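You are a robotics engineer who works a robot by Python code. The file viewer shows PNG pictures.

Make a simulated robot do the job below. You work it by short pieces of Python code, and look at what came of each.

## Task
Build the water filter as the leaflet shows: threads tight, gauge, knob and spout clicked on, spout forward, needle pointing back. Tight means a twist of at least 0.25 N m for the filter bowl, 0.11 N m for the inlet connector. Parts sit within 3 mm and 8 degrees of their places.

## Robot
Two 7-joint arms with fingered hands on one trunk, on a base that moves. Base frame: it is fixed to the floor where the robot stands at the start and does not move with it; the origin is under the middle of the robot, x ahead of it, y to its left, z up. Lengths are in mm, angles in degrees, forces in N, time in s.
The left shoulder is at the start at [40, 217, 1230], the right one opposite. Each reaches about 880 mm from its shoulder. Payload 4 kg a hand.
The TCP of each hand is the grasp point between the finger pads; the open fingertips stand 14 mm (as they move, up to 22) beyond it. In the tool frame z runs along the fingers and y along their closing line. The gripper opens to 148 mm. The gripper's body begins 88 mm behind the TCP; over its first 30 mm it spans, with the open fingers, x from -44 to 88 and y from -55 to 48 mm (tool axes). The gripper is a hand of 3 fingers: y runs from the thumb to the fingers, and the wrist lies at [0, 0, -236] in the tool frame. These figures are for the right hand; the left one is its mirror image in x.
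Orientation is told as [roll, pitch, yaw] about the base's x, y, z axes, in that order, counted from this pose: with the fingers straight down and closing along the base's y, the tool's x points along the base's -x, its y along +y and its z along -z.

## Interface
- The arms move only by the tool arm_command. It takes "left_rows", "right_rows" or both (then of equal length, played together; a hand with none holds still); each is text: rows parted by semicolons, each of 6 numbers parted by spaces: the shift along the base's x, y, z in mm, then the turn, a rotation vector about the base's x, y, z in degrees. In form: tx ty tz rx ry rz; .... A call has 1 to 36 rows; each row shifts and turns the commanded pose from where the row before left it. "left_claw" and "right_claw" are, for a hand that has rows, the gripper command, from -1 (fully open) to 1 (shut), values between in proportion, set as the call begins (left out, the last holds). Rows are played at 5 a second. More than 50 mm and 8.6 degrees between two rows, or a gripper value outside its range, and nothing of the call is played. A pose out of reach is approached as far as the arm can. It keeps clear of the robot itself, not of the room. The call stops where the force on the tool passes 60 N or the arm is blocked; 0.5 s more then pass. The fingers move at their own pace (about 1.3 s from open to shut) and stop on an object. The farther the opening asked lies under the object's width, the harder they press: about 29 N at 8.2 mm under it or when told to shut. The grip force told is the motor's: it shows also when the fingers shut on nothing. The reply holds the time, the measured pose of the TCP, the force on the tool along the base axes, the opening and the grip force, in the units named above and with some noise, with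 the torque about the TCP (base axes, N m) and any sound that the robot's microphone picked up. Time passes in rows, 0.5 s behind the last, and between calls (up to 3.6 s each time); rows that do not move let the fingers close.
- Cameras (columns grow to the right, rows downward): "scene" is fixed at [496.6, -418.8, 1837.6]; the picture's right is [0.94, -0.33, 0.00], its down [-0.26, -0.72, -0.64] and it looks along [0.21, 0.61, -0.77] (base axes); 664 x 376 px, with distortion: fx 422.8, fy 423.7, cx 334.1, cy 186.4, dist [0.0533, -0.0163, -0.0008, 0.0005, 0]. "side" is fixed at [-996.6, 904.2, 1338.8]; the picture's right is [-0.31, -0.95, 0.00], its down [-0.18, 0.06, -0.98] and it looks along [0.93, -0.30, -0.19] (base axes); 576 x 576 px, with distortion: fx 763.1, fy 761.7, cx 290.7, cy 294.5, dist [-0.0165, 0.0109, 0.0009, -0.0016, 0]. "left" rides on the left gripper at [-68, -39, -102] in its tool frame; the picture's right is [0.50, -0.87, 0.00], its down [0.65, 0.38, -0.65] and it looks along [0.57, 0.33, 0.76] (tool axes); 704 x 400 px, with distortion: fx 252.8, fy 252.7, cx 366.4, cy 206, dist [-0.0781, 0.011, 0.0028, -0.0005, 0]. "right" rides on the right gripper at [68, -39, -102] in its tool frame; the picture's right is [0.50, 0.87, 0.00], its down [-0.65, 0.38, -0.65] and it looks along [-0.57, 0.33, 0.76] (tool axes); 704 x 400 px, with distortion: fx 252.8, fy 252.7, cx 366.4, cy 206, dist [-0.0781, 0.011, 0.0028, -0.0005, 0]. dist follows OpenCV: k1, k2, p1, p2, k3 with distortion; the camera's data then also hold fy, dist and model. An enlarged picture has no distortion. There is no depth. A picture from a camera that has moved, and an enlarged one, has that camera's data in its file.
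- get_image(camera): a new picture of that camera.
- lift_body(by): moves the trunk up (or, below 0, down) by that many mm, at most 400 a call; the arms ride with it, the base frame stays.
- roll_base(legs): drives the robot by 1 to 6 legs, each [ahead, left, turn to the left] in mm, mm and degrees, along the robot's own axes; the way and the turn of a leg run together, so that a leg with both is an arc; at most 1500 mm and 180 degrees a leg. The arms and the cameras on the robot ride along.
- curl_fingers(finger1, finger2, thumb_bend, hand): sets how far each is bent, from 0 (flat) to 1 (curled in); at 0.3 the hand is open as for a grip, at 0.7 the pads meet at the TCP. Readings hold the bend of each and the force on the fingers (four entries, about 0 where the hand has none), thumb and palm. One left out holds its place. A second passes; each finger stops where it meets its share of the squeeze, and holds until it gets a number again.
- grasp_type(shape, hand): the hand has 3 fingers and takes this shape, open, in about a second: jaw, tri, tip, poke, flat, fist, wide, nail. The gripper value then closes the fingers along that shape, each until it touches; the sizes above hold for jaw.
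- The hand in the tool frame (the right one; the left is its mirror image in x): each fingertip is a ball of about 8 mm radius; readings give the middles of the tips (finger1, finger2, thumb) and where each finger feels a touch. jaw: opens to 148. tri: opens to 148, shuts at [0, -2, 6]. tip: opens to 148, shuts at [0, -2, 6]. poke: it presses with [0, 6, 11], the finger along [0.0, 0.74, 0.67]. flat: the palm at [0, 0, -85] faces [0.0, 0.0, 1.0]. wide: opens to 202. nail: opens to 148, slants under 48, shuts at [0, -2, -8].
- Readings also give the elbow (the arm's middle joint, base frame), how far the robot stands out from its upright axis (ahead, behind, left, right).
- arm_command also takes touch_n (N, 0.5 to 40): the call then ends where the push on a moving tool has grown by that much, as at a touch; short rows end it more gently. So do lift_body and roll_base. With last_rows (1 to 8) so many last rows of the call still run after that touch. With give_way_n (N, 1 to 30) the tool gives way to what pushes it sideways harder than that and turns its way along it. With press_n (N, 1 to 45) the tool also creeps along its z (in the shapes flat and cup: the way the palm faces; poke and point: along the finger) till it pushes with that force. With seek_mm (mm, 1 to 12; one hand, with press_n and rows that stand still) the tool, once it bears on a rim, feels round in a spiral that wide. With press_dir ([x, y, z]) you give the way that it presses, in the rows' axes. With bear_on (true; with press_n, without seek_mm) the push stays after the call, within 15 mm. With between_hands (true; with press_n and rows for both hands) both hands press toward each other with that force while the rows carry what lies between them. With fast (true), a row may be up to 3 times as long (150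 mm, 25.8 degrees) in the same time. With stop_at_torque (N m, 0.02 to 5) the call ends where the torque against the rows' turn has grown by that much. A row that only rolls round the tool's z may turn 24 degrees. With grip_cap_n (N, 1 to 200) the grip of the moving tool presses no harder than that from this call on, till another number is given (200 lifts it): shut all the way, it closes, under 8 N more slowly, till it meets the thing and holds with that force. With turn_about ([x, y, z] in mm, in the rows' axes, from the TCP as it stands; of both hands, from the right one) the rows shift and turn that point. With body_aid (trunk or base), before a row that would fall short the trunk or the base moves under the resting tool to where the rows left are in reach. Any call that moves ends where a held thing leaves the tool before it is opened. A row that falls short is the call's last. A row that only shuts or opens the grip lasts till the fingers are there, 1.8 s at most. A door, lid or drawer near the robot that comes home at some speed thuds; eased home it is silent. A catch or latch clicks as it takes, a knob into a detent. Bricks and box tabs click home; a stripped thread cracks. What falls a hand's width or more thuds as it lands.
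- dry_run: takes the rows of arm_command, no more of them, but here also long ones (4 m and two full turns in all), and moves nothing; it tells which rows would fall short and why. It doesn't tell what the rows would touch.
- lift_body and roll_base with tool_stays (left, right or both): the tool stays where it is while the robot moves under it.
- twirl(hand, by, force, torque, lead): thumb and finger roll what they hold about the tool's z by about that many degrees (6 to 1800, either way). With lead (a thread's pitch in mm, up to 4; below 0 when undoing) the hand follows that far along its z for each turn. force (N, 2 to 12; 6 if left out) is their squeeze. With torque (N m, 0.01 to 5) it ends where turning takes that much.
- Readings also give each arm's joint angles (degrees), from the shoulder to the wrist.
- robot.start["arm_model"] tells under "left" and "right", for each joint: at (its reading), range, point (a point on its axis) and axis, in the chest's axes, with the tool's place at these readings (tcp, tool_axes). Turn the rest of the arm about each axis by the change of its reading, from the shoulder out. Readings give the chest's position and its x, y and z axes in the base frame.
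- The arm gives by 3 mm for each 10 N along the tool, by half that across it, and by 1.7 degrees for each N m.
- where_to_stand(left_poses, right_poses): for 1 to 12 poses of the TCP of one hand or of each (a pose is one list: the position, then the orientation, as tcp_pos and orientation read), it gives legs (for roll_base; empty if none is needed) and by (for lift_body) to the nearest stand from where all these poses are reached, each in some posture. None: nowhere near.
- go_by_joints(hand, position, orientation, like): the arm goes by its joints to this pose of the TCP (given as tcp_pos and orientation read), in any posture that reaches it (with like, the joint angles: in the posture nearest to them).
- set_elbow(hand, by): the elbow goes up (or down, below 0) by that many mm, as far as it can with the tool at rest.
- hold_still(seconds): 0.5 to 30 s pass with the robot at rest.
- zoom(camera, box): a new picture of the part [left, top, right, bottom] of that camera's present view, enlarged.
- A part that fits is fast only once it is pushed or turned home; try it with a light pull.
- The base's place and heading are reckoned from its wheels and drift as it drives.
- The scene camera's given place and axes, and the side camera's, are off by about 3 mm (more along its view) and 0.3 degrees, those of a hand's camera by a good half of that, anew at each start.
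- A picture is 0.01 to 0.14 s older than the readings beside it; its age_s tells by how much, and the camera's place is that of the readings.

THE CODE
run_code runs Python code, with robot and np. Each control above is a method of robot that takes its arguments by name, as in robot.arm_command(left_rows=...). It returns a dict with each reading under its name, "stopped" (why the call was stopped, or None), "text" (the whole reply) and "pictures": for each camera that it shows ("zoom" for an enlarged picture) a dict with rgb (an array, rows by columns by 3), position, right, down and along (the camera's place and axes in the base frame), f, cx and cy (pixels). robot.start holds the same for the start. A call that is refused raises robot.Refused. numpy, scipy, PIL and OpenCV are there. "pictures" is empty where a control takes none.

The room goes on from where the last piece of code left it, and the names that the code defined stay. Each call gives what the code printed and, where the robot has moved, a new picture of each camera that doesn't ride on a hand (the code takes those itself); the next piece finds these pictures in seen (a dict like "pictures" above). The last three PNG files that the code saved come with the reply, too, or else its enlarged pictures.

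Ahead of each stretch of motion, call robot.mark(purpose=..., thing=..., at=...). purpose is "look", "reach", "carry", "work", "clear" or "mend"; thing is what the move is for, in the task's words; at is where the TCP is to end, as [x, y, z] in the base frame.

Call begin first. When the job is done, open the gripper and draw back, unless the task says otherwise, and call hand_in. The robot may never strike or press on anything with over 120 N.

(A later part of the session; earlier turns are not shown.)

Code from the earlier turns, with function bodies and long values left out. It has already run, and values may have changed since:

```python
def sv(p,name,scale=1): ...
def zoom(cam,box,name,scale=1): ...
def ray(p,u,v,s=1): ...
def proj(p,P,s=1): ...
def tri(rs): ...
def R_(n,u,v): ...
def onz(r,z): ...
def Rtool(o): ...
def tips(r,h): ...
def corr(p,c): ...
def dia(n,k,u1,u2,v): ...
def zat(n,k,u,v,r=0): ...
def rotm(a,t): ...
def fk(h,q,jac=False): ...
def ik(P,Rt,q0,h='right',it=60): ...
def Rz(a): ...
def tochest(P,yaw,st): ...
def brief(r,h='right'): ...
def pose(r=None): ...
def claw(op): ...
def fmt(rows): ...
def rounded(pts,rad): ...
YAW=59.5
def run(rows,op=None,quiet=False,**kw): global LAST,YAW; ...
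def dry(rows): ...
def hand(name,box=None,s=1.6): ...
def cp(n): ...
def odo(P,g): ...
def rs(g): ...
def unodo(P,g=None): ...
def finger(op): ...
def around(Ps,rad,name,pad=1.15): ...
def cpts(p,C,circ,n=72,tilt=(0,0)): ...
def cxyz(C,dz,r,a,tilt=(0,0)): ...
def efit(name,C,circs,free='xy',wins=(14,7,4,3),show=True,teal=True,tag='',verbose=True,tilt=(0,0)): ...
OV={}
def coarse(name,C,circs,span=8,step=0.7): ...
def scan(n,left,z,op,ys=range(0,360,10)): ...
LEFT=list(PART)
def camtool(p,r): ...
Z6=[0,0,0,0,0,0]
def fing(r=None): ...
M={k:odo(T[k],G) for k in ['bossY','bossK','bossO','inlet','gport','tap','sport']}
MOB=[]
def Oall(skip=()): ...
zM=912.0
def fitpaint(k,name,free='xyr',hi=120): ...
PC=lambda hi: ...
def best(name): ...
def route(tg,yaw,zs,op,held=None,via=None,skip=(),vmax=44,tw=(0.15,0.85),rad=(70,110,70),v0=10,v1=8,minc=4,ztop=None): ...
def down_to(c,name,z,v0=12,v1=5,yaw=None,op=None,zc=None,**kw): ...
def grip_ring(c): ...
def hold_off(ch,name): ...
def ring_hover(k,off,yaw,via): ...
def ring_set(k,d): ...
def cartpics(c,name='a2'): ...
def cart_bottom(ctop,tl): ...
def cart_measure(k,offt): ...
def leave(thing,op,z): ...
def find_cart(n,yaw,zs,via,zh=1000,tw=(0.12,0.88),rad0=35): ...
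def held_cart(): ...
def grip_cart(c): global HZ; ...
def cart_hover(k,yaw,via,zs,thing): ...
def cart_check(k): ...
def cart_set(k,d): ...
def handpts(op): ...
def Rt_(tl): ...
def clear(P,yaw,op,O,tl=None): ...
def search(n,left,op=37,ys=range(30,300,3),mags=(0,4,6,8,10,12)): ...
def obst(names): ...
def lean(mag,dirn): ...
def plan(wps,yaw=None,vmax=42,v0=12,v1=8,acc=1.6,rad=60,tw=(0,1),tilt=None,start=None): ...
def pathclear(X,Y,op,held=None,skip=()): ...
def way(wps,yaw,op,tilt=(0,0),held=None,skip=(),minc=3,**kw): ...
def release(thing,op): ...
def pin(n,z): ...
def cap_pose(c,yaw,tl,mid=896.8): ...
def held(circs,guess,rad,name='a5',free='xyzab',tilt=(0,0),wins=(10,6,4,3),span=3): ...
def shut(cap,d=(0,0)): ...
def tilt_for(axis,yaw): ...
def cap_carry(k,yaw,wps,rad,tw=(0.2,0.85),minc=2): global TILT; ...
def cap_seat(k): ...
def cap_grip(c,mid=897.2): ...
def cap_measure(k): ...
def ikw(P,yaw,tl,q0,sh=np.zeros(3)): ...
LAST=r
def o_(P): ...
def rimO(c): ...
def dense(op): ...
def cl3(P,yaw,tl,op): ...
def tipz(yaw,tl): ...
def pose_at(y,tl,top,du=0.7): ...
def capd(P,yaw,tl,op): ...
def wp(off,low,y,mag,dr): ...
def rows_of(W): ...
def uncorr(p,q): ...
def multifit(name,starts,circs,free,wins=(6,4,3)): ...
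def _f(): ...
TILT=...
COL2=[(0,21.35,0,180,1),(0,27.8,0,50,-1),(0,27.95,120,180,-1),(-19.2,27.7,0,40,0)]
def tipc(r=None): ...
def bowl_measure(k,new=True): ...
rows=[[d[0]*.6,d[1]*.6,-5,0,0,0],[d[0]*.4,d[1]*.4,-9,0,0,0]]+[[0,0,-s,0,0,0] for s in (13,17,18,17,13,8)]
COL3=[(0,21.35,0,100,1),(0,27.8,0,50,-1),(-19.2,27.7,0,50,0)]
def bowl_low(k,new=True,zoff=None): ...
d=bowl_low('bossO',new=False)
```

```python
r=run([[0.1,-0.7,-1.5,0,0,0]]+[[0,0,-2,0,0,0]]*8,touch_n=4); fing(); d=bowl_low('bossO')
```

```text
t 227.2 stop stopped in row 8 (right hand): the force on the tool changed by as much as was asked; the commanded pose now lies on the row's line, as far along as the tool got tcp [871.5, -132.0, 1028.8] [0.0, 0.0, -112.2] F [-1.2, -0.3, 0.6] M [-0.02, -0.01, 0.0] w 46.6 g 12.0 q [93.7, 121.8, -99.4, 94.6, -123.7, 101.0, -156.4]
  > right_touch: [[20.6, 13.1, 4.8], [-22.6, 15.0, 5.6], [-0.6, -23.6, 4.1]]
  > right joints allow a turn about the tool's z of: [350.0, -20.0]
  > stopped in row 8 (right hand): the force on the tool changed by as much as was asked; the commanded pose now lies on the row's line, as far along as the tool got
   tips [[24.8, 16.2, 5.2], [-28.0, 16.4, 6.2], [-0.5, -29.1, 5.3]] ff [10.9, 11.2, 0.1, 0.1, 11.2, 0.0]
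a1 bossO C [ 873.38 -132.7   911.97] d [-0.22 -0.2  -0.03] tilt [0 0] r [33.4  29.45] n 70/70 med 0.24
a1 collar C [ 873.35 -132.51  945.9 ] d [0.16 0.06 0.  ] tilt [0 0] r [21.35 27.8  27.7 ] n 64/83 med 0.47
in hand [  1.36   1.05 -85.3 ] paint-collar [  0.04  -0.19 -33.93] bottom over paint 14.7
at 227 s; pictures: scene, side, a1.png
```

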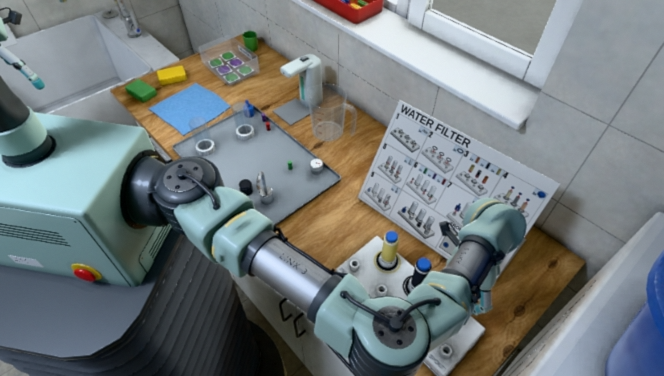

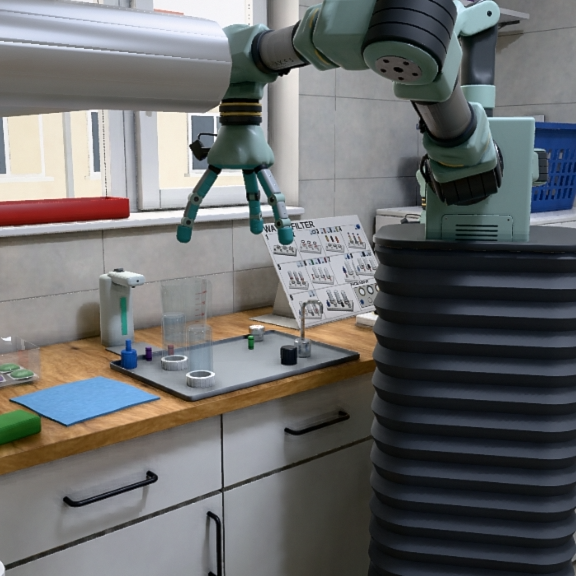

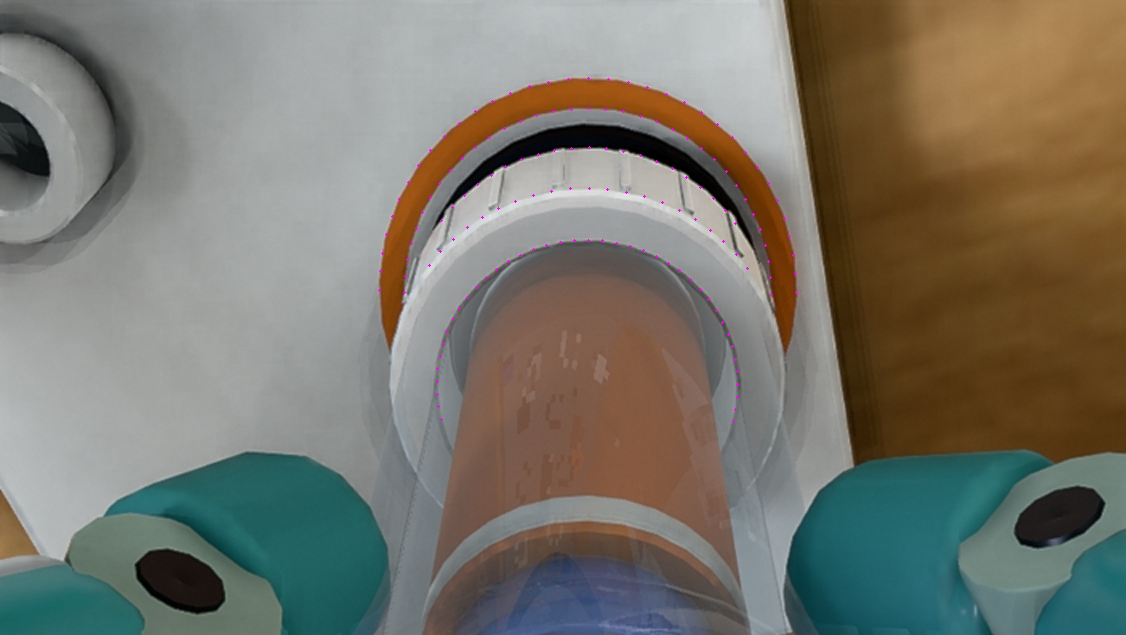

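```python
def q7(r=None):
    r=r or LAST
    k=[k for k in r if k.startswith('right_joint') and isinstance(r[k],(list,tuple,np.ndarray)) and len(r[k])==7][0]; return r[k][6]
def axis_off():
    c=(tipc()[0]+held.off[:2])/2; return [float(v) for v in pose()[1].apply(np.r_[c,0])]
P=pose()[0]; robot.mark(purpose='work',thing='filter bowl',at=[float(P[0]),float(P[1]),1020.0])
print(q7(),axis_off(),tipc())
rows=[[0,0,0,0,0,-a] for a in [5,9]+[12]*25+[7]]
y0=YAW; q0=q7()
r=run(rows,press_n=4,stop_at_torque=0.15,turn_about=axis_off()); fing(); print(q7()-q0, YAW)
print(r['text'])
```

```text
-156.4 [0.17304887201855007, -1.612669852759826, 0.0] (array([1.65696525, 1.26117485]), np.float64(30.38321093805058))
t 233.3 stop None tcp [871.7, -132.1, 1026.9] [-0.1, -0.1, -73.1] F [-1.0, -0.9, 2.4] M [0.02, -0.02, 0.03] w 46.2 g 11.8 q [129.0, 126.3, -104.9, 94.6, -165.1, 139.3, 136.9]
  > right_touch: [[20.8, 13.3, 4.9], [-21.3, 16.4, 5.4], [-1.3, -24.6, 5.4]]
  > right joints allow a turn about the tool's z of: [30.0, -340.0]
   tips [[24.8, 16.2, 5.2], [-26.2, 17.9, 6.0], [-0.5, -29.1, 5.3]] ff [10.9, 10.9, 0.0, 0.0, 10.7, 0.0]
293.3 -73.1
clock: 233.3
left_tcp_pos: [59.1, 630.9, 1226.2]
left_orientation: [0.1, 0.1, 59.5]
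left_force: [0.1, -0.3, 0.3]
left_torque: [-0.01, -0.01, 0.0]
left_gripper_width: 147.8
left_grip_force: 0.2
left_shape: jaw
left_bend: [0.3, 0.3, 0.3]
left_finger forces: [0.0, 0.0, 0.1, 0.0, 0.0, 0.1]
left_fingertips: [[-71.0, 40.4, 5.8], [70.9, 40.9, 6.5], [0.2, -82.0, 5.9]]
left_joint angles: [-15.8, 115.8, 26.4, 118.7, -96.3, 103.3, -85.1]
left_elbow: [-188.8, 498.9, 1470.8]
right_tcp_pos: [871.7, -132.1, 1026.9]
right_orientation: [-0.1, -0.1, -73.1]
right_force: [-1.0, -0.9, 2.4]
right_torque: [0.02, -0.02, 0.03]
right_gripper_width: 46.2
right_grip_force: 11.8
right_shape: jaw
right_bend: [0.59, 0.57, 0.58]
right_finger forces: [10.9, 10.9, 0.0, 0.0, 10.7, 0.0]
right_fingertips: [[24.8, 16.2, 5.2], [-26.2, 17.9, 6.0], [-0.5, -29.1, 5.3]]
right_touch: [[20.8, 13.3, 4.9], [-21.3, 16.4, 5.4], [-1.3, -24.6, 5.4]]
right_joint angles: [129.0, 126.3, -104.9, 94.6, -165.1, 139.3, 136.9]
right_elbow: [620.2, -231.3, 1185.8]
right joints allow a turn about the tool's z of: [30.0, -340.0]
trunk travel left (down, up): [-483.0, 23.0]
robot x, y, heading: [218.0, 126.7, 59.7]
stands out: [447.0, 276.0, 619.0, 765.0]
chest position: [219.2, 129.8, 1312.7]
chest axes: [[0.5074, 0.8617, -0.0014], [-0.8617, 0.5074, 0.0001], [0.0007, 0.0011, 1.0]]
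at 233 s; pictures: scene, side
```

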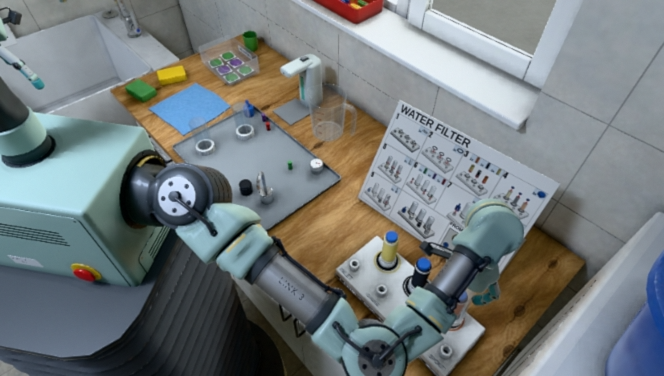

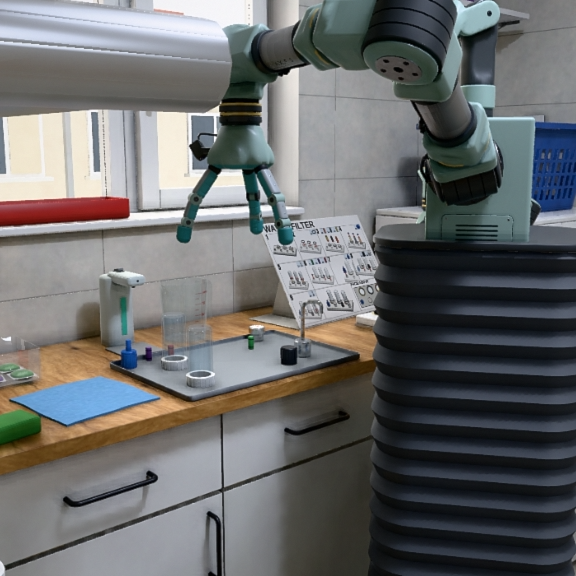

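```python
d=bowl_low('bossO'); print(pose()[0], best('a1'))
```

```text
a1 bossO C [ 872.49 -133.38  911.27] d [ 0.29 -0.18 -0.73] tilt [0 0] r [33.4  29.45] n 69/70 med 0.24
a1 collar C [ 872.37 -133.22  942.55] d [-0.2 -0.2  0. ] tilt [0 0] r [21.35 27.8  27.7 ] n 64/83 med 0.49
in hand [  1.14   1.13 -85.3 ] paint-collar [  0.12  -0.16 -31.28] bottom over paint 12.1
[ 871.7 -132.1 1026.9] (array([ 871.37675632, -132.18389213, 1027.37572386]), array([ 871.05351263, -132.26778426, 1027.85144771]))
at 233 s; pictures: a1.png
```

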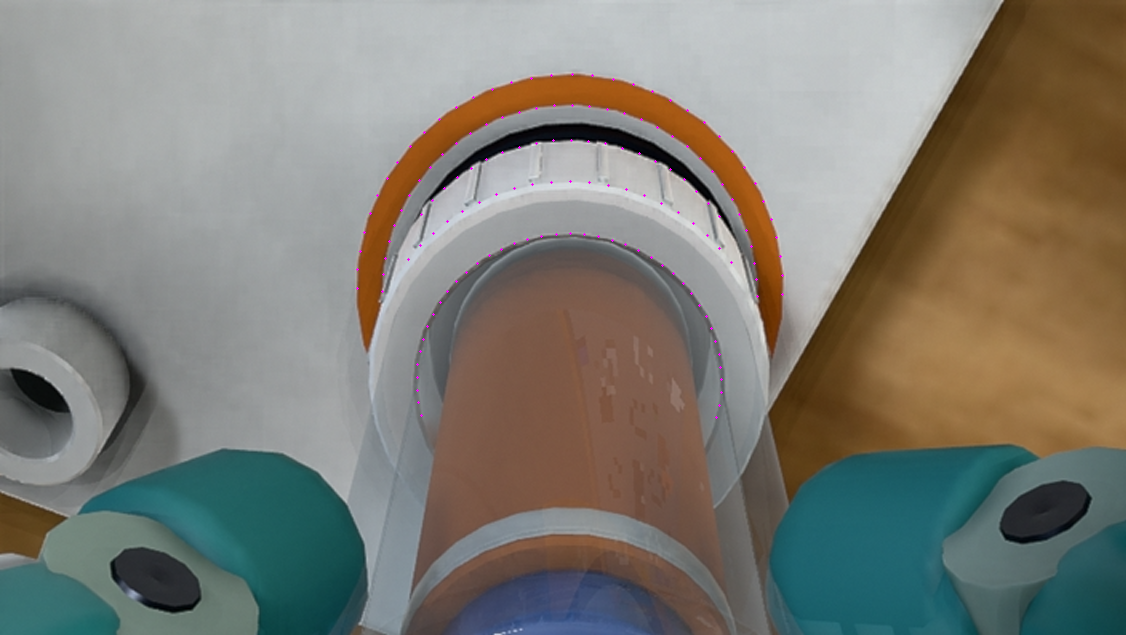

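```python
def ramp(total,top,sign=1):
    a=[top*0.4,top*0.75]; b=[top*0.7,top*0.35]; n=max(0,int(np.ceil((total-sum(a)-sum(b))/top))); s=np.array(a+[top]*n+b); s*=total/s.sum()
    return [[0,0,0,0,0,sign*float(x)] for x in s]
def rewind(total,op,shift=(0,0,0)):
    rows=[Z6]+([list(shift)+[0,0,0]] if np.linalg.norm(shift)>0.6 else [])+ramp(total,23.5,1)
    return run(rows,op=op)
ao=axis_off(); print(ao)
rewind(312,58,(ao[0],ao[1],1.0))
r=shut(12); print(tipc())
```

```text
[0.9769426861776895, -0.9744211839898982, 0.0009858539950009298]
t 238.1 stop None tcp [873.5, -134.0, 1027.1] [0.1, -0.3, -121.2] F [0.3, 0.0, -0.3] M [0.01, 0.03, 0.0] w 58.4 g 0.0 q [70.8, 120.3, -94.3, 94.4, -104.9, 81.3, -140.3]
  > right joints allow a turn about the tool's z of: [340.0, -30.0]
t 239.1 stop None tcp [873.5, -134.5, 1026.8] [0.0, -0.3, -121.3] F [0.5, -0.6, -0.3] M [0.02, 0.02, 0.06] w 47.5 g 12.1 q [70.8, 120.3, -94.3, 94.4, -104.8, 81.3, -140.3]
  > right_mean force: [0.07, 0.0, 0.0]
  > right_touch: [[21.9, 13.8, 5.6], [-22.5, 12.2, 6.3], [0.5, -26.3, 6.2]]
  > right joints allow a turn about the tool's z of: [340.0, -30.0]
   tips [[27.5, 15.0, 6.0], [-25.3, 15.1, 6.2], [0.3, -30.2, 6.1]] ff [9.6, 9.5, 0.0, 0.1, 9.3, 0.0]
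(array([-1.07172286,  0.1196712 ]), np.float64(30.32949089140511))
at 239 s; pictures: scene, side
```

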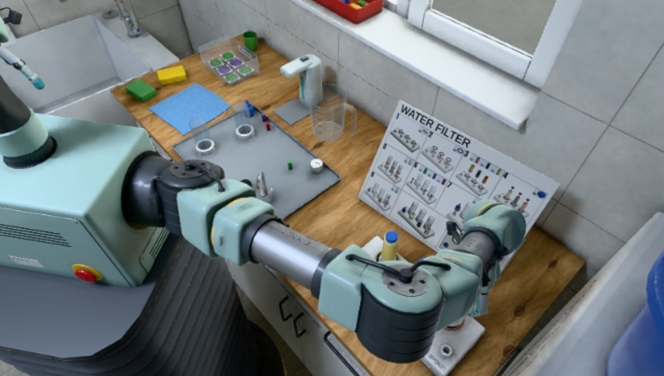

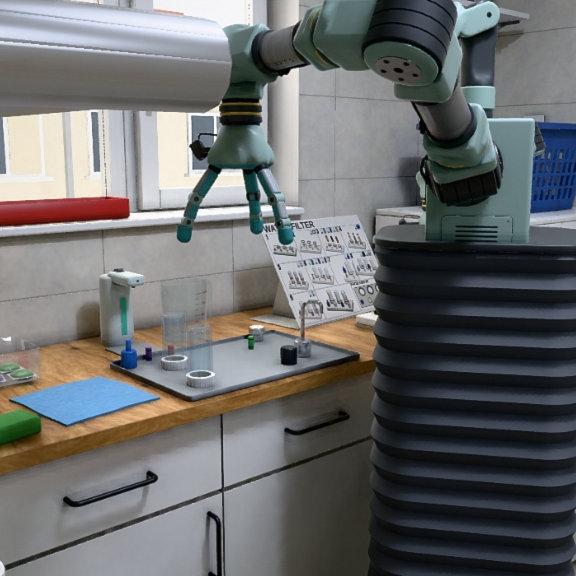

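```python
def axis_off(): return [float(v) for v in pose()[1].apply(np.r_[tipc()[0],0])]
def screw(total,top,tq,press=3):
    global YAW
    y0=YAW; q0=q7(); r=run(ramp(total,top,-1),press_n=press,stop_at_torque=tq,turn_about=axis_off())
    if r['stopped']:
        est=y0-(q7()-q0); YAW=est+((r['right_orientation'][2]-est+180)%360-180)
    print('turned %.0f'%(y0-YAW),'Mz',r['right_torque'][2]); return r
r=screw(312,14,0.15); fing()
def collar_h(k):
    B=np.r_[M[k][:2],zM]; OV.clear(); around([B,B+[0,0,28]],35,'a1')
    cy=efit('a1',coarse('a1',B,PC(85),4),PC(85),'xyz',wins=(6,4,3),tag=k,verbose=False)
    ch,_=multifit('a1',[(cy+[0,0,h],(0,0)) for h in (23,26,29,32)],COL3,'z')
    efit('a1',ch,COL3,'z',wins=(3,),verbose=False); print('bottom over paint %.1f'%(ch[2]-19.2-cy[2]),'boss - TCP',(cy-best('a1')[1]).round(1)); return cy
collar_h('bossO')
```

```text
t 244.7 stop None tcp [873.1, -131.9, 1023.2] [-0.3, -0.2, -73.1] F [-2.0, 0.4, 2.0] M [-0.02, 0.04, 0.07] w 48.1 g 12.2 q [84.8, 120.7, -98.4, 93.8, -115.7, 92.3, 167.9]
  > right_touch: [[21.5, 12.7, 5.0], [-23.8, 11.0, 4.8], [1.7, -25.7, 5.0]]
  > right joints allow a turn about the tool's z of: [30.0, -340.0]
turned 312 Mz 0.07
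   tips [[27.5, 15.0, 6.0], [-26.4, 15.2, 4.1], [0.1, -31.9, 5.3]] ff [9.7, 10.7, 0.1, 0.0, 10.9, 0.1]
a1  C [ 872.88 -132.77  938.41] d [0.   0.   4.97] tilt [0 0] r [21.35 27.8  27.7 ] n 59/83 med 0.45
a1  C [ 872.88 -132.77  938.38] d [0.   0.   1.94] tilt [0 0] r [21.35 27.8  27.7 ] n 59/83 med 0.31
a1  C [ 872.88 -132.77  938.41] d [ 0.    0.   -1.04] tilt [0 0] r [21.35 27.8  27.7 ] n 59/83 med 0.49
a1  C [ 872.88 -132.77  938.38] d [ 0.    0.   -4.07] tilt [0 0] r [21.35 27.8  27.7 ] n 59/83 med 0.31
bottom over paint 8.8 boss - TCP [-1.00e-01 -0.00e+00 -1.13e+02]
at 245 s; pictures: scene, side, a1.png
```

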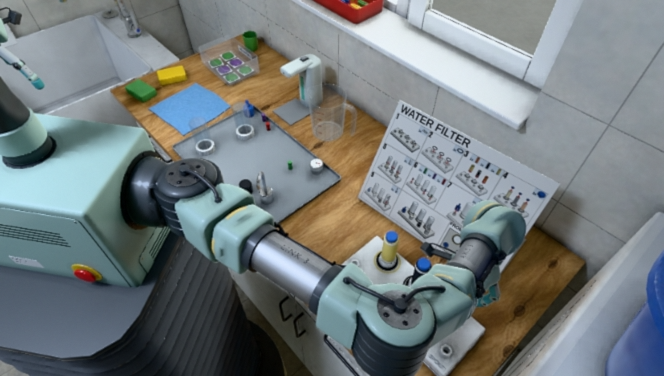

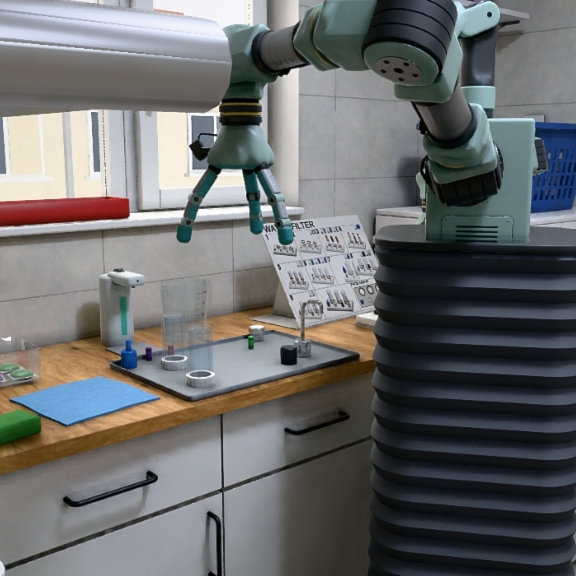

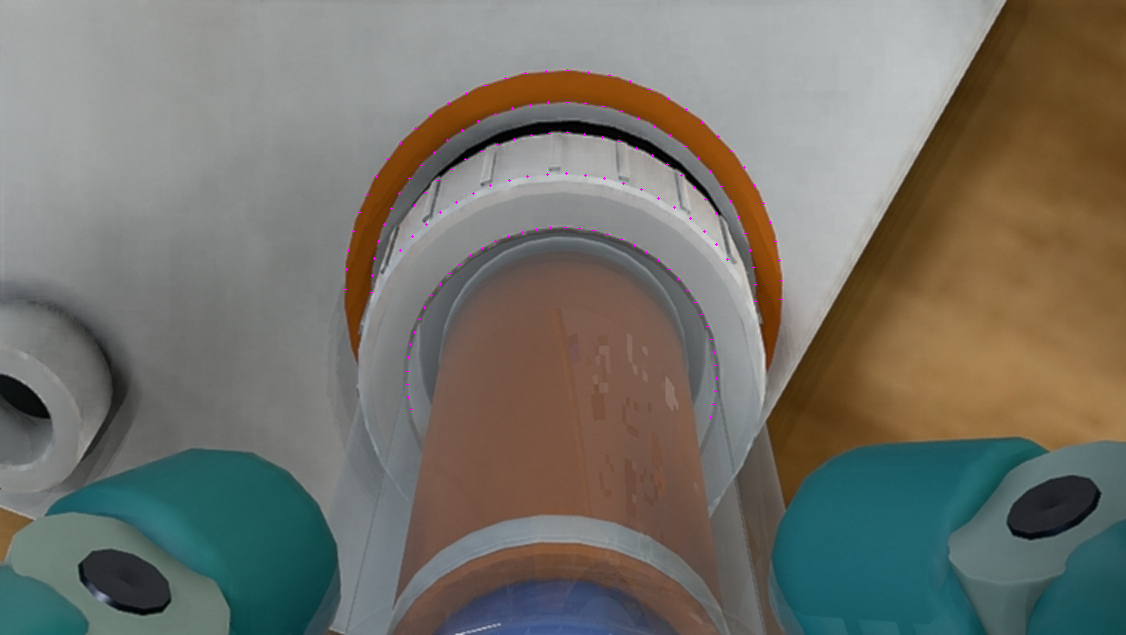

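```python
rewind(312,58,(0,0,2.0))
r=shut(12); print(tipc())
r=screw(312,11,0.15); fing(); collar_h('bossO')
```

```text
t 249.4 stop None tcp [873.2, -132.2, 1024.7] [-0.1, -0.3, -121.1] F [-0.1, 0.0, 0.0] M [0.0, 0.04, 0.01] w 59.4 g 0.2 q [60.1, 119.8, -91.7, 94.0, -96.3, 72.9, -139.2]
  > right joints allow a turn about the tool's z of: [340.0, -30.0]
t 250.7 stop None tcp [874.4, -133.3, 1023.6] [-0.1, -0.4, -121.2] F [0.5, -0.4, 0.4] M [0.02, -0.01, -0.01] w 47.6 g 12.2 q [60.1, 119.7, -91.8, 94.0, -96.3, 72.9, -139.0]
  > right_mean force: [-0.05, -0.02, 0.39]
  > right_touch: [[20.6, 11.4, 4.1], [-22.3, 12.0, 5.8], [-0.5, -25.8, 4.6]]
  > right joints allow a turn about the tool's z of: [340.0, -30.0]
   tips [[26.1, 15.1, 4.7], [-25.9, 15.0, 4.9], [0.5, -31.0, 5.2]] ff [9.9, 10.5, 0.0, 0.0, 10.7, 0.1]
(array([-0.13016654, -0.63660007]), np.float64(30.36565217290586))
t 257.6 stop None tcp [871.9, -132.5, 1021.5] [-0.3, 0.0, -73.5] F [0.8, 1.4, 3.6] M [-0.01, -0.02, 0.03] w 47.7 g 11.3 q [53.6, 119.3, -90.5, 93.7, -90.6, 67.3, 173.6]
  > right_touch: [[21.9, 11.8, 5.2], [-21.8, 11.9, 4.6], [-0.7, -26.1, 4.3]]
  > right joints allow a turn about the tool's z of: [0.0, -340.0]
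turned 312 Mz 0.03
   tips [[26.1, 15.1, 4.7], [-25.9, 15.0, 4.9], [0.5, -31.0, 5.2]] ff [10.6, 10.2, 0.0, 0.0, 11.9, 0.0]
a1  C [ 872.09 -133.15  935.93] d [0.   0.   2.59] tilt [0 0] r [21.35 27.8  27.7 ] n 50/83 med 0.50
a1  C [ 872.09 -133.15  935.93] d [ 0.    0.   -0.41] tilt [0 0] r [21.35 27.8  27.7 ] n 50/83 med 0.50
a1  C [ 872.09 -133.15  935.93] d [ 0.    0.   -3.41] tilt [0 0] r [21.35 27.8  27.7 ] n 50/83 med 0.48
a1  C [ 872.09 -133.15  944.58] d [0.   0.   2.23] tilt [0 0] r [21.35 27.8  27.7 ] n 11/83 med 1.21
bottom over paint 6.4 boss - TCP [  -0.3   -0.2 -110.7]
at 258 s; pictures: scene, side, a1.png
```

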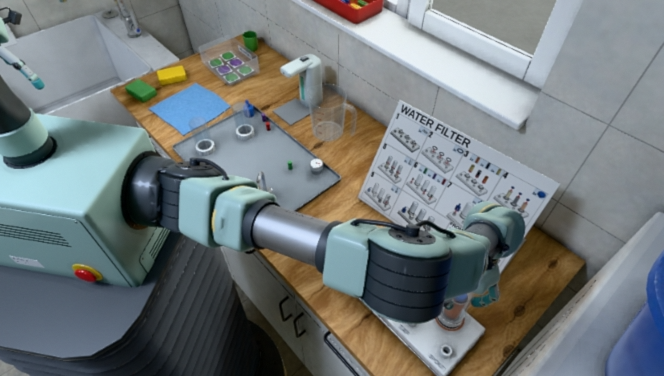

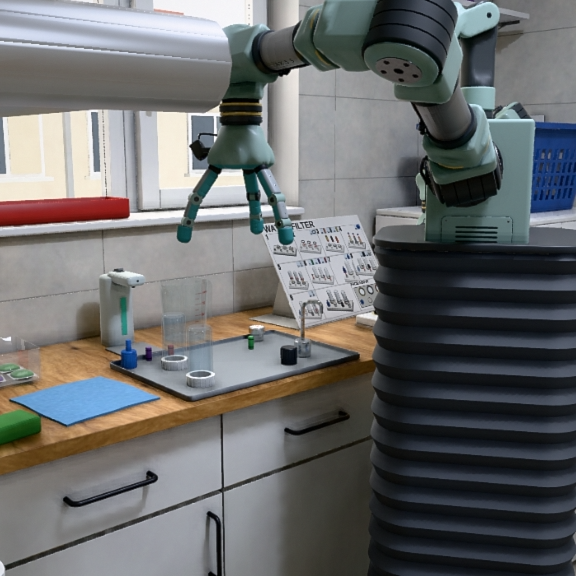

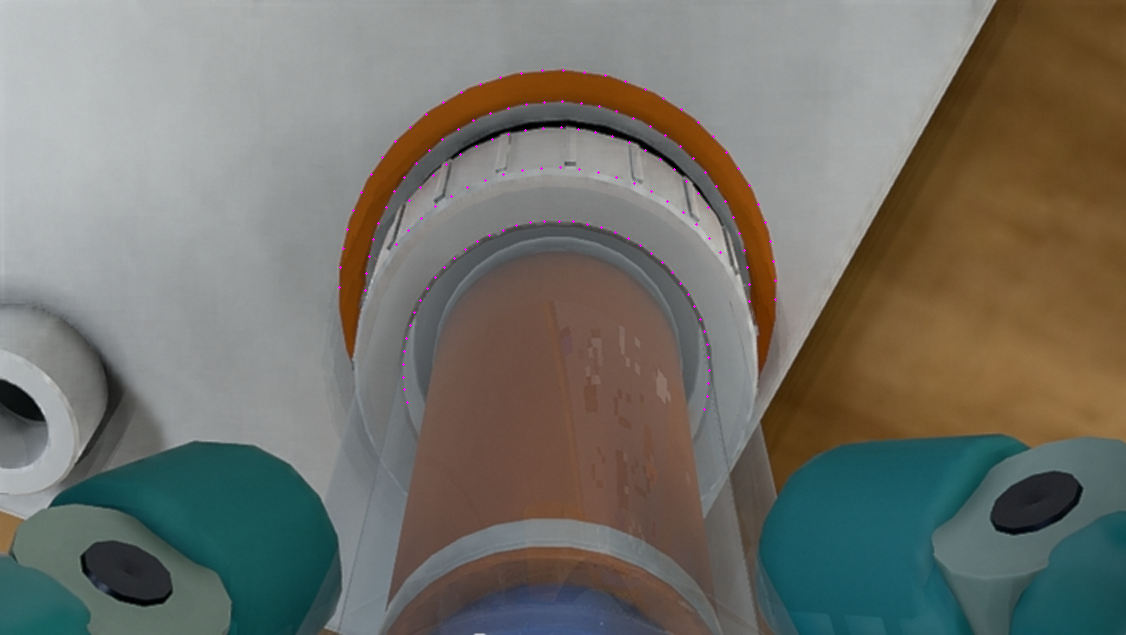

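```python
rewind(312,58,(0,0,2.0))
r=shut(14); print(tipc())
r=screw(270,8,0.2); fing(); collar_h('bossO')
```

```text
t 262.4 stop None tcp [874.5, -133.3, 1022.5] [0.2, -0.3, -121.5] F [-0.5, -0.8, -0.2] M [0.0, 0.02, 0.03] w 58.9 g 0.1 q [49.1, 119.6, -89.2, 94.1, -87.3, 64.0, -138.2]
  > right joints allow a turn about the tool's z of: [310.0, -30.0]
t 263.4 stop None tcp [874.5, -133.4, 1022.2] [0.1, -0.3, -121.6] F [0.8, -1.0, 0.4] M [0.02, 0.02, -0.03] w 48.8 g 14.2 q [49.1, 119.6, -89.2, 94.0, -87.2, 64.0, -138.1]
  > right_mean force: [-0.14, -0.1, -0.2]
  > right_touch: [[22.0, 11.6, 5.0], [-21.8, 12.8, 5.6], [-1.4, -26.6, 4.6]]
  > right joints allow a turn about the tool's z of: [310.0, -30.0]
   tips [[26.4, 15.3, 4.9], [-26.9, 15.2, 5.6], [-0.4, -31.5, 5.1]] ff [10.3, 11.1, 0.1, 0.1, 10.8, 0.0]
(array([ 0.22039522, -0.52934633]), np.float64(30.971174451456612))
t 268.5 stop stopped in row 23 (right hand): the torque grew by the amount asked; the commanded pose is now the measured one tcp [871.5, -133.5, 1018.9] [0.2, -0.1, 81.2] F [-1.8, -0.7, 1.5] M [0.04, 0.06, 0.09] w 48.9 g 13.8 q [36.5, 119.7, -86.3, 93.9, -75.2, 54.7, 17.0]
  > right_touch: [[22.5, 11.9, 5.0], [-22.2, 14.2, 5.4], [-1.4, -26.1, 4.5]]
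  > right joints allow a turn about the tool's z of: [250.0, -190.0]
  > stopped in row 23 (right hand): the torque grew by the amount asked; the commanded pose is now the measured one
turned 157 Mz 0.09
   tips [[26.4, 15.3, 4.9], [-25.6, 15.9, 4.5], [-0.3, -31.6, 5.3]] ff [10.1, 13.7, 0.0, 0.1, 10.8, 0.0]
a1  C [ 872.41 -132.91  934.43] d [0.   0.   1.17] tilt [0 0] r [21.35 27.8  27.7 ] n 47/83 med 0.57
a1  C [ 872.41 -132.91  934.43] d [ 0.    0.   -1.83] tilt [0 0] r [21.35 27.8  27.7 ] n 45/83 med 0.52
a1  C [ 872.41 -132.91  934.43] d [ 0.    0.   -4.83] tilt [0 0] r [21.35 27.8  27.7 ] n 45/83 med 0.52
a1  C [ 872.41 -132.91  938.66] d [ 0.    0.   -3.59] tilt [0 0] r [21.35 27.8  27.7 ] n 8/83 med 1.30
bottom over paint 5.0 boss - TCP [ 1.000e-01  4.000e-01 -1.091e+02]
at 268 s; pictures: scene, side, a1.png
```

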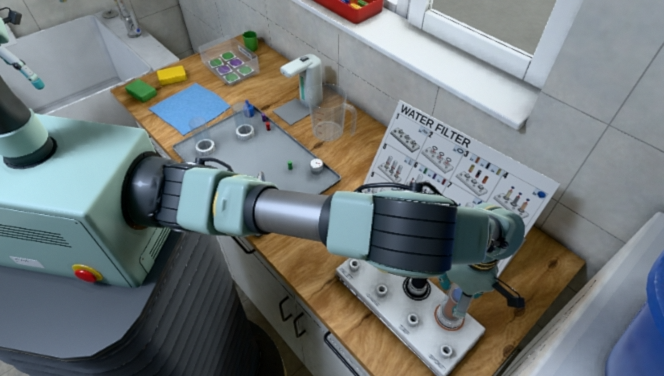

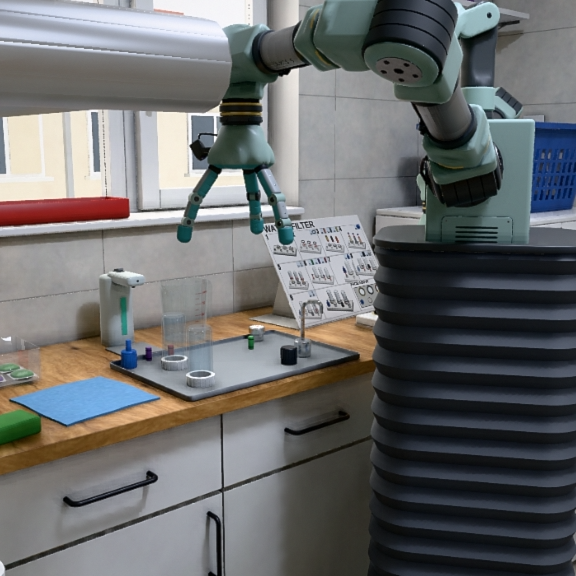

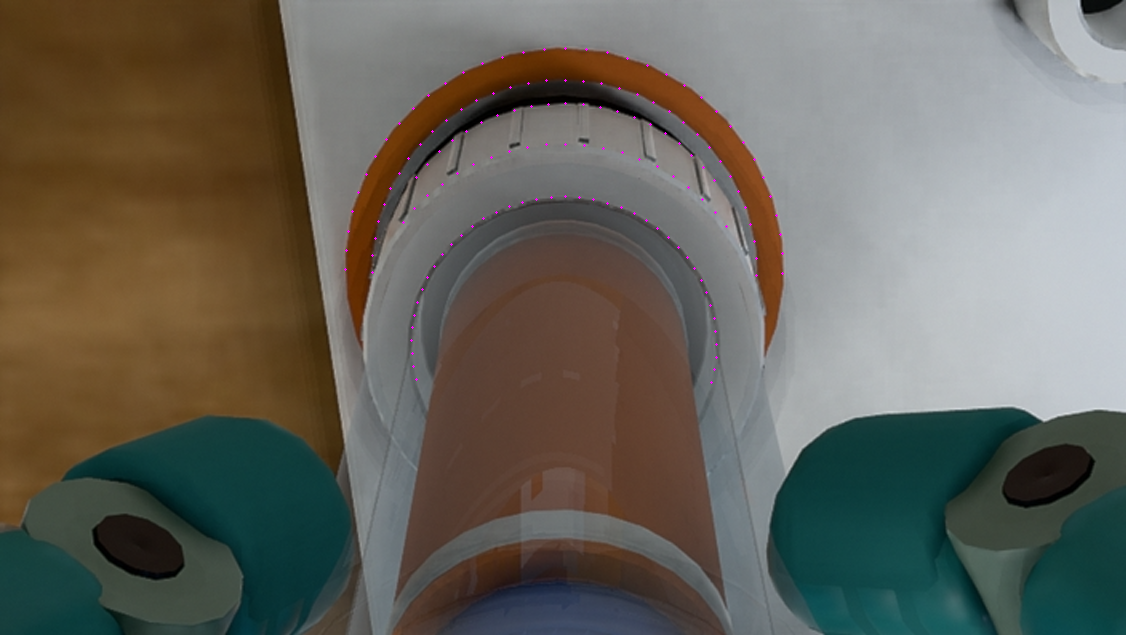

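```python
def Mz(n=5):
    v=[robot.get_image(camera='scene') for _ in range(n)]
    return np.mean([x['right_torque'][2] for x in v]) if 'right_torque' in v[0] else None
print('before',Mz())
y0=YAW
r=run([[0,0,0,0,0,-1.5]]*6,stop_at_torque=0.3,turn_about=axis_off()); fing(); print(y0-YAW,Mz())
```

```text
before None
t 269.9 stop stopped in row 5 (right hand): the torque grew by the amount asked; the commanded pose is now the measured one tcp [871.5, -133.2, 1018.9] [0.2, -0.2, 77.2] F [-0.6, 0.2, 0.6] M [0.04, 0.05, 0.38] w 48.7 g 13.8 q [35.9, 119.8, -86.1, 94.1, -74.7, 54.2, 21.0]
  > right_touch: [[22.4, 11.4, 5.3], [-21.6, 14.8, 4.4], [-1.7, -25.4, 4.7]]
  > right joints allow a turn about the tool's z of: [250.0, -190.0]
  > stopped in row 5 (right hand): the torque grew by the amount asked; the commanded pose is now the measured one
   tips [[26.3, 14.2, 4.8], [-26.2, 16.5, 6.1], [-0.3, -31.6, 5.3]] ff [10.3, 12.4, 0.1, 0.0, 10.8, 0.0]
4.0 None
at 270 s; pictures: scene, side
```

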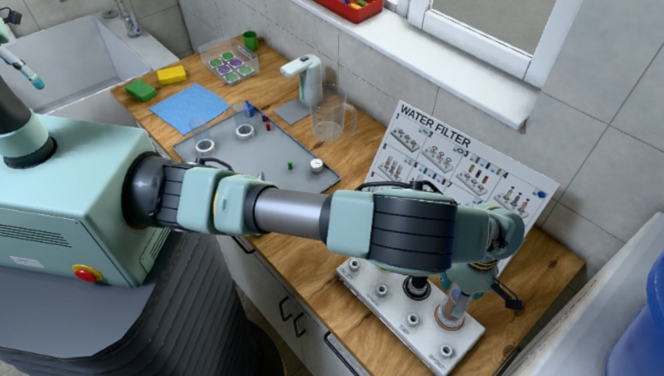

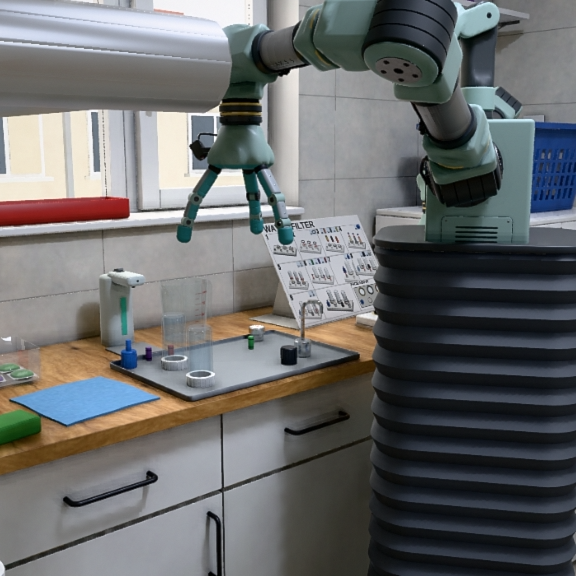

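```python
M['bossO'][:2]=[872.4,-132.6]
release('filter bowl',62)
def add_bowl(k): MOB.extend([(*M[k][:2],25.2,1028,'bowl'+k[-1]),(*M[k][:2],21,1033.5,'bowl'+k[-1]),(*M[k][:2],28.5,937,'bowl'+k[-1])])
add_bowl('bossO')
def to_bowl(n,yaw,via=(680,300)):
    global TILT
    P=pose()[0]; B=pin(n,1035)
    rows=way([[P[0],P[1],1090],[via[0],via[1],1090],[B[0],B[1],1080],B],yaw,70,rad=45,tw=(0.1,0.9))
    if rows is None: return None
    robot.mark(purpose='reach',thing='filter bowl',at=[float(B[0]),float(B[1]),989.0])
    r=run(rows,op=70); OV.clear(); around(pin(n,903),34,'a2')
    return efit('a2',coarse('a2',pin(n,903.3),COL2,6),COL2,'xyz',wins=(8,5,3),tag='collar')
c=to_bowl('bowl2',165)
```

```text
> right_mean force: [0.07, -0.1, 0.44]
  > right joints allow a turn about the tool's z of: [250.0, -190.0]
clear: hand (6.8, 'bowlO', 0) held (999, '', 0) rows 26
t 279.0 stop None tcp [569.9, 644.7, 1035.6] [0.0, 0.0, 164.9] F [0.0, -0.5, 0.6] M [0.0, -0.02, 0.02] w 70.6 g 0.1 q [85.2, 5.9, -87.0, 52.8, -129.8, 107.9, -3.0]
  > right joints allow a turn about the tool's z of: [190.0, -170.0]
a2 collar C [569.21 645.31 902.  ] d [-0.36  0.31 -0.83] tilt [0 0] r [21.35 27.8  27.95 27.7 ] n 108/135 med 0.49
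at 279 s; pictures: scene, side, a2.png
```

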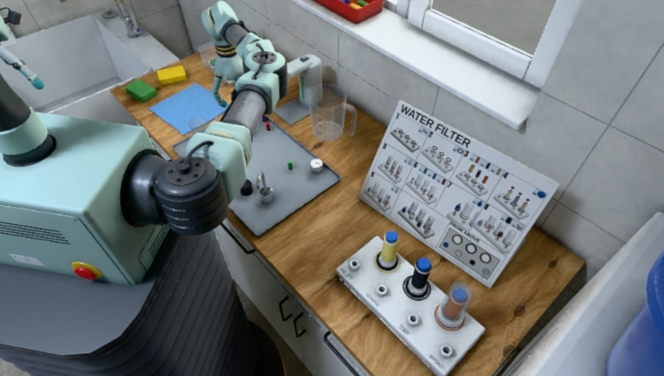

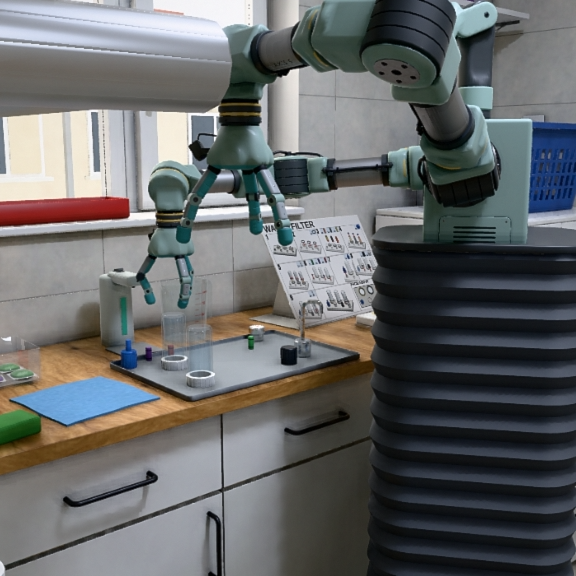

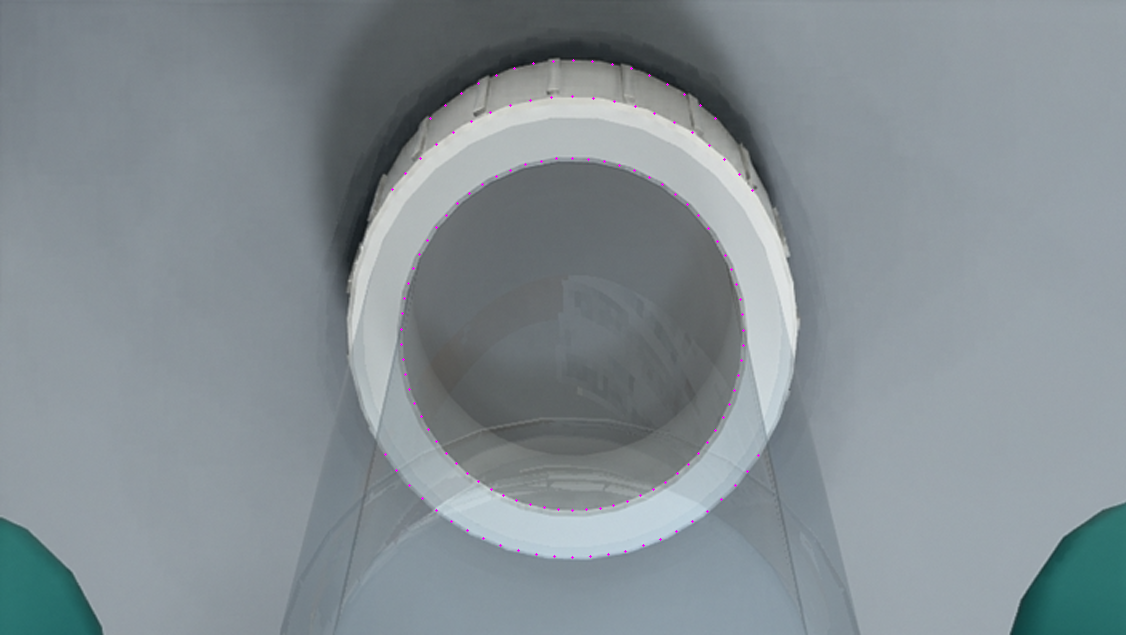

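```python
def bowl_carry(n,c,k,yaw=245,via=(690,300)):
    r=down_to(c,'a2',988.5,v0=10,v1=6); r=shut(12)
    ch=held(COL2,np.r_[tipc()[0],-85.5],34,free='xyz'); print(tipc())
    if r['right_grip_force']<8 or abs(r['right_gripper_width']-47.5)>3: return None
    P=pose()[0]; o=Rz(yaw)@held.off; E=np.r_[M[k][:2]-o[:2],1138]
    rows=way([[P[0],P[1],1135],[via[0],via[1],1150],[E[0]-15,E[1]+35,1150],E],yaw,48,held=(28.5,105),skip=(n,),rad=50,tw=(0.1,0.92))
    if rows is None: return None
    robot.mark(purpose='carry',thing='filter bowl',at=[float(E[0]),float(E[1]),1029.0])
    r=run(rows); LEFT.remove(n); fing(); print(tipc())
    return bowl_measure(k)
d=bowl_carry('bowl2',c,'bossK')
```

```text
t 280.4 stop None tcp [569.3, 643.8, 987.2] [0.0, 0.0, 164.9] F [1.2, -0.5, 0.1] M [0.02, 0.01, -0.03] w 70.6 g 0.1 q [79.9, 4.5, -87.2, 49.0, -130.7, 102.1, -2.5]
  > right joints allow a turn about the tool's z of: [190.0, -170.0]
t 282.1 stop None tcp [569.3, 643.7, 986.8] [0.0, 0.0, 164.9] F [-0.2, 0.4, 0.4] M [-0.03, 0.0, 0.01] w 48.6 g 11.8 q [79.9, 4.6, -87.2, 49.1, -130.7, 102.1, -2.4]
  > right_mean force: [0.03, 0.09, 0.26]
  > right_touch: [[22.9, 12.0, 4.5], [-22.2, 13.2, 4.8], [-0.6, -25.3, 4.1]]
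  > right joints allow a turn about the tool's z of: [190.0, -170.0]
   tips [[26.3, 14.7, 5.3], [-26.6, 15.0, 5.1], [-0.2, -31.0, 4.8]] ff [9.8, 9.7, 0.0, 0.0, 9.1, 0.0]
a5 held C [568.84 645.5  903.85] d [0.17 0.29 0.35] tilt [0 0] r [21.35 27.8  27.95 27.7 ] n 111/135 med 0.44
   in hand [ -0.24   0.68 -85.15] axis [0. 0. 1.]
(array([ 0.23674159, -0.44543431]), np.float64(30.554587784924724))
clear: hand (41.7, 'dispenser', 0) held (7.5, 'capK', 24) rows 25
t 288.3 stop None tcp [836.2, -43.6, 1139.4] [-0.2, -0.2, -115.1] F [-0.7, 0.0, -1.1] M [0.0, 0.02, -0.04] w 47.8 g 12.1 q [91.4, 117.4, -79.4, 109.6, -131.6, 126.9, -148.0]
  > right_touch: [[22.9, 12.3, 5.3], [-21.8, 13.0, 4.8], [-1.2, -24.6, 5.5]]
  > right joints allow a turn about the tool's z of: [340.0, -30.0]
   tips [[25.6, 15.6, 5.6], [-26.6, 15.0, 5.1], [-0.1, -30.0, 5.1]] ff [9.8, 9.8, 0.1, 0.1, 9.1, 0.0]
(array([0.32608778, 0.16963719]), np.float64(30.17048431996539))
a1 bossK C [834.84 -46.17 910.9 ] d [-0.26  0.13 -1.1 ] tilt [0 0] r [33.4  29.45] n 70/70 med 0.26
a1 collar C [ 835.9   -45.13 1055.17] d [0.2  0.12 0.22] tilt [0 0] r [21.35 27.8  27.95 27.7 ] n 124/135 med 0.46
in hand [ -0.43   0.81 -84.93] paint-collar [  -1.06   -1.04 -144.26] bottom over paint 125.1
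at 288 s; pictures: scene, side, a5.png, a1.png
```

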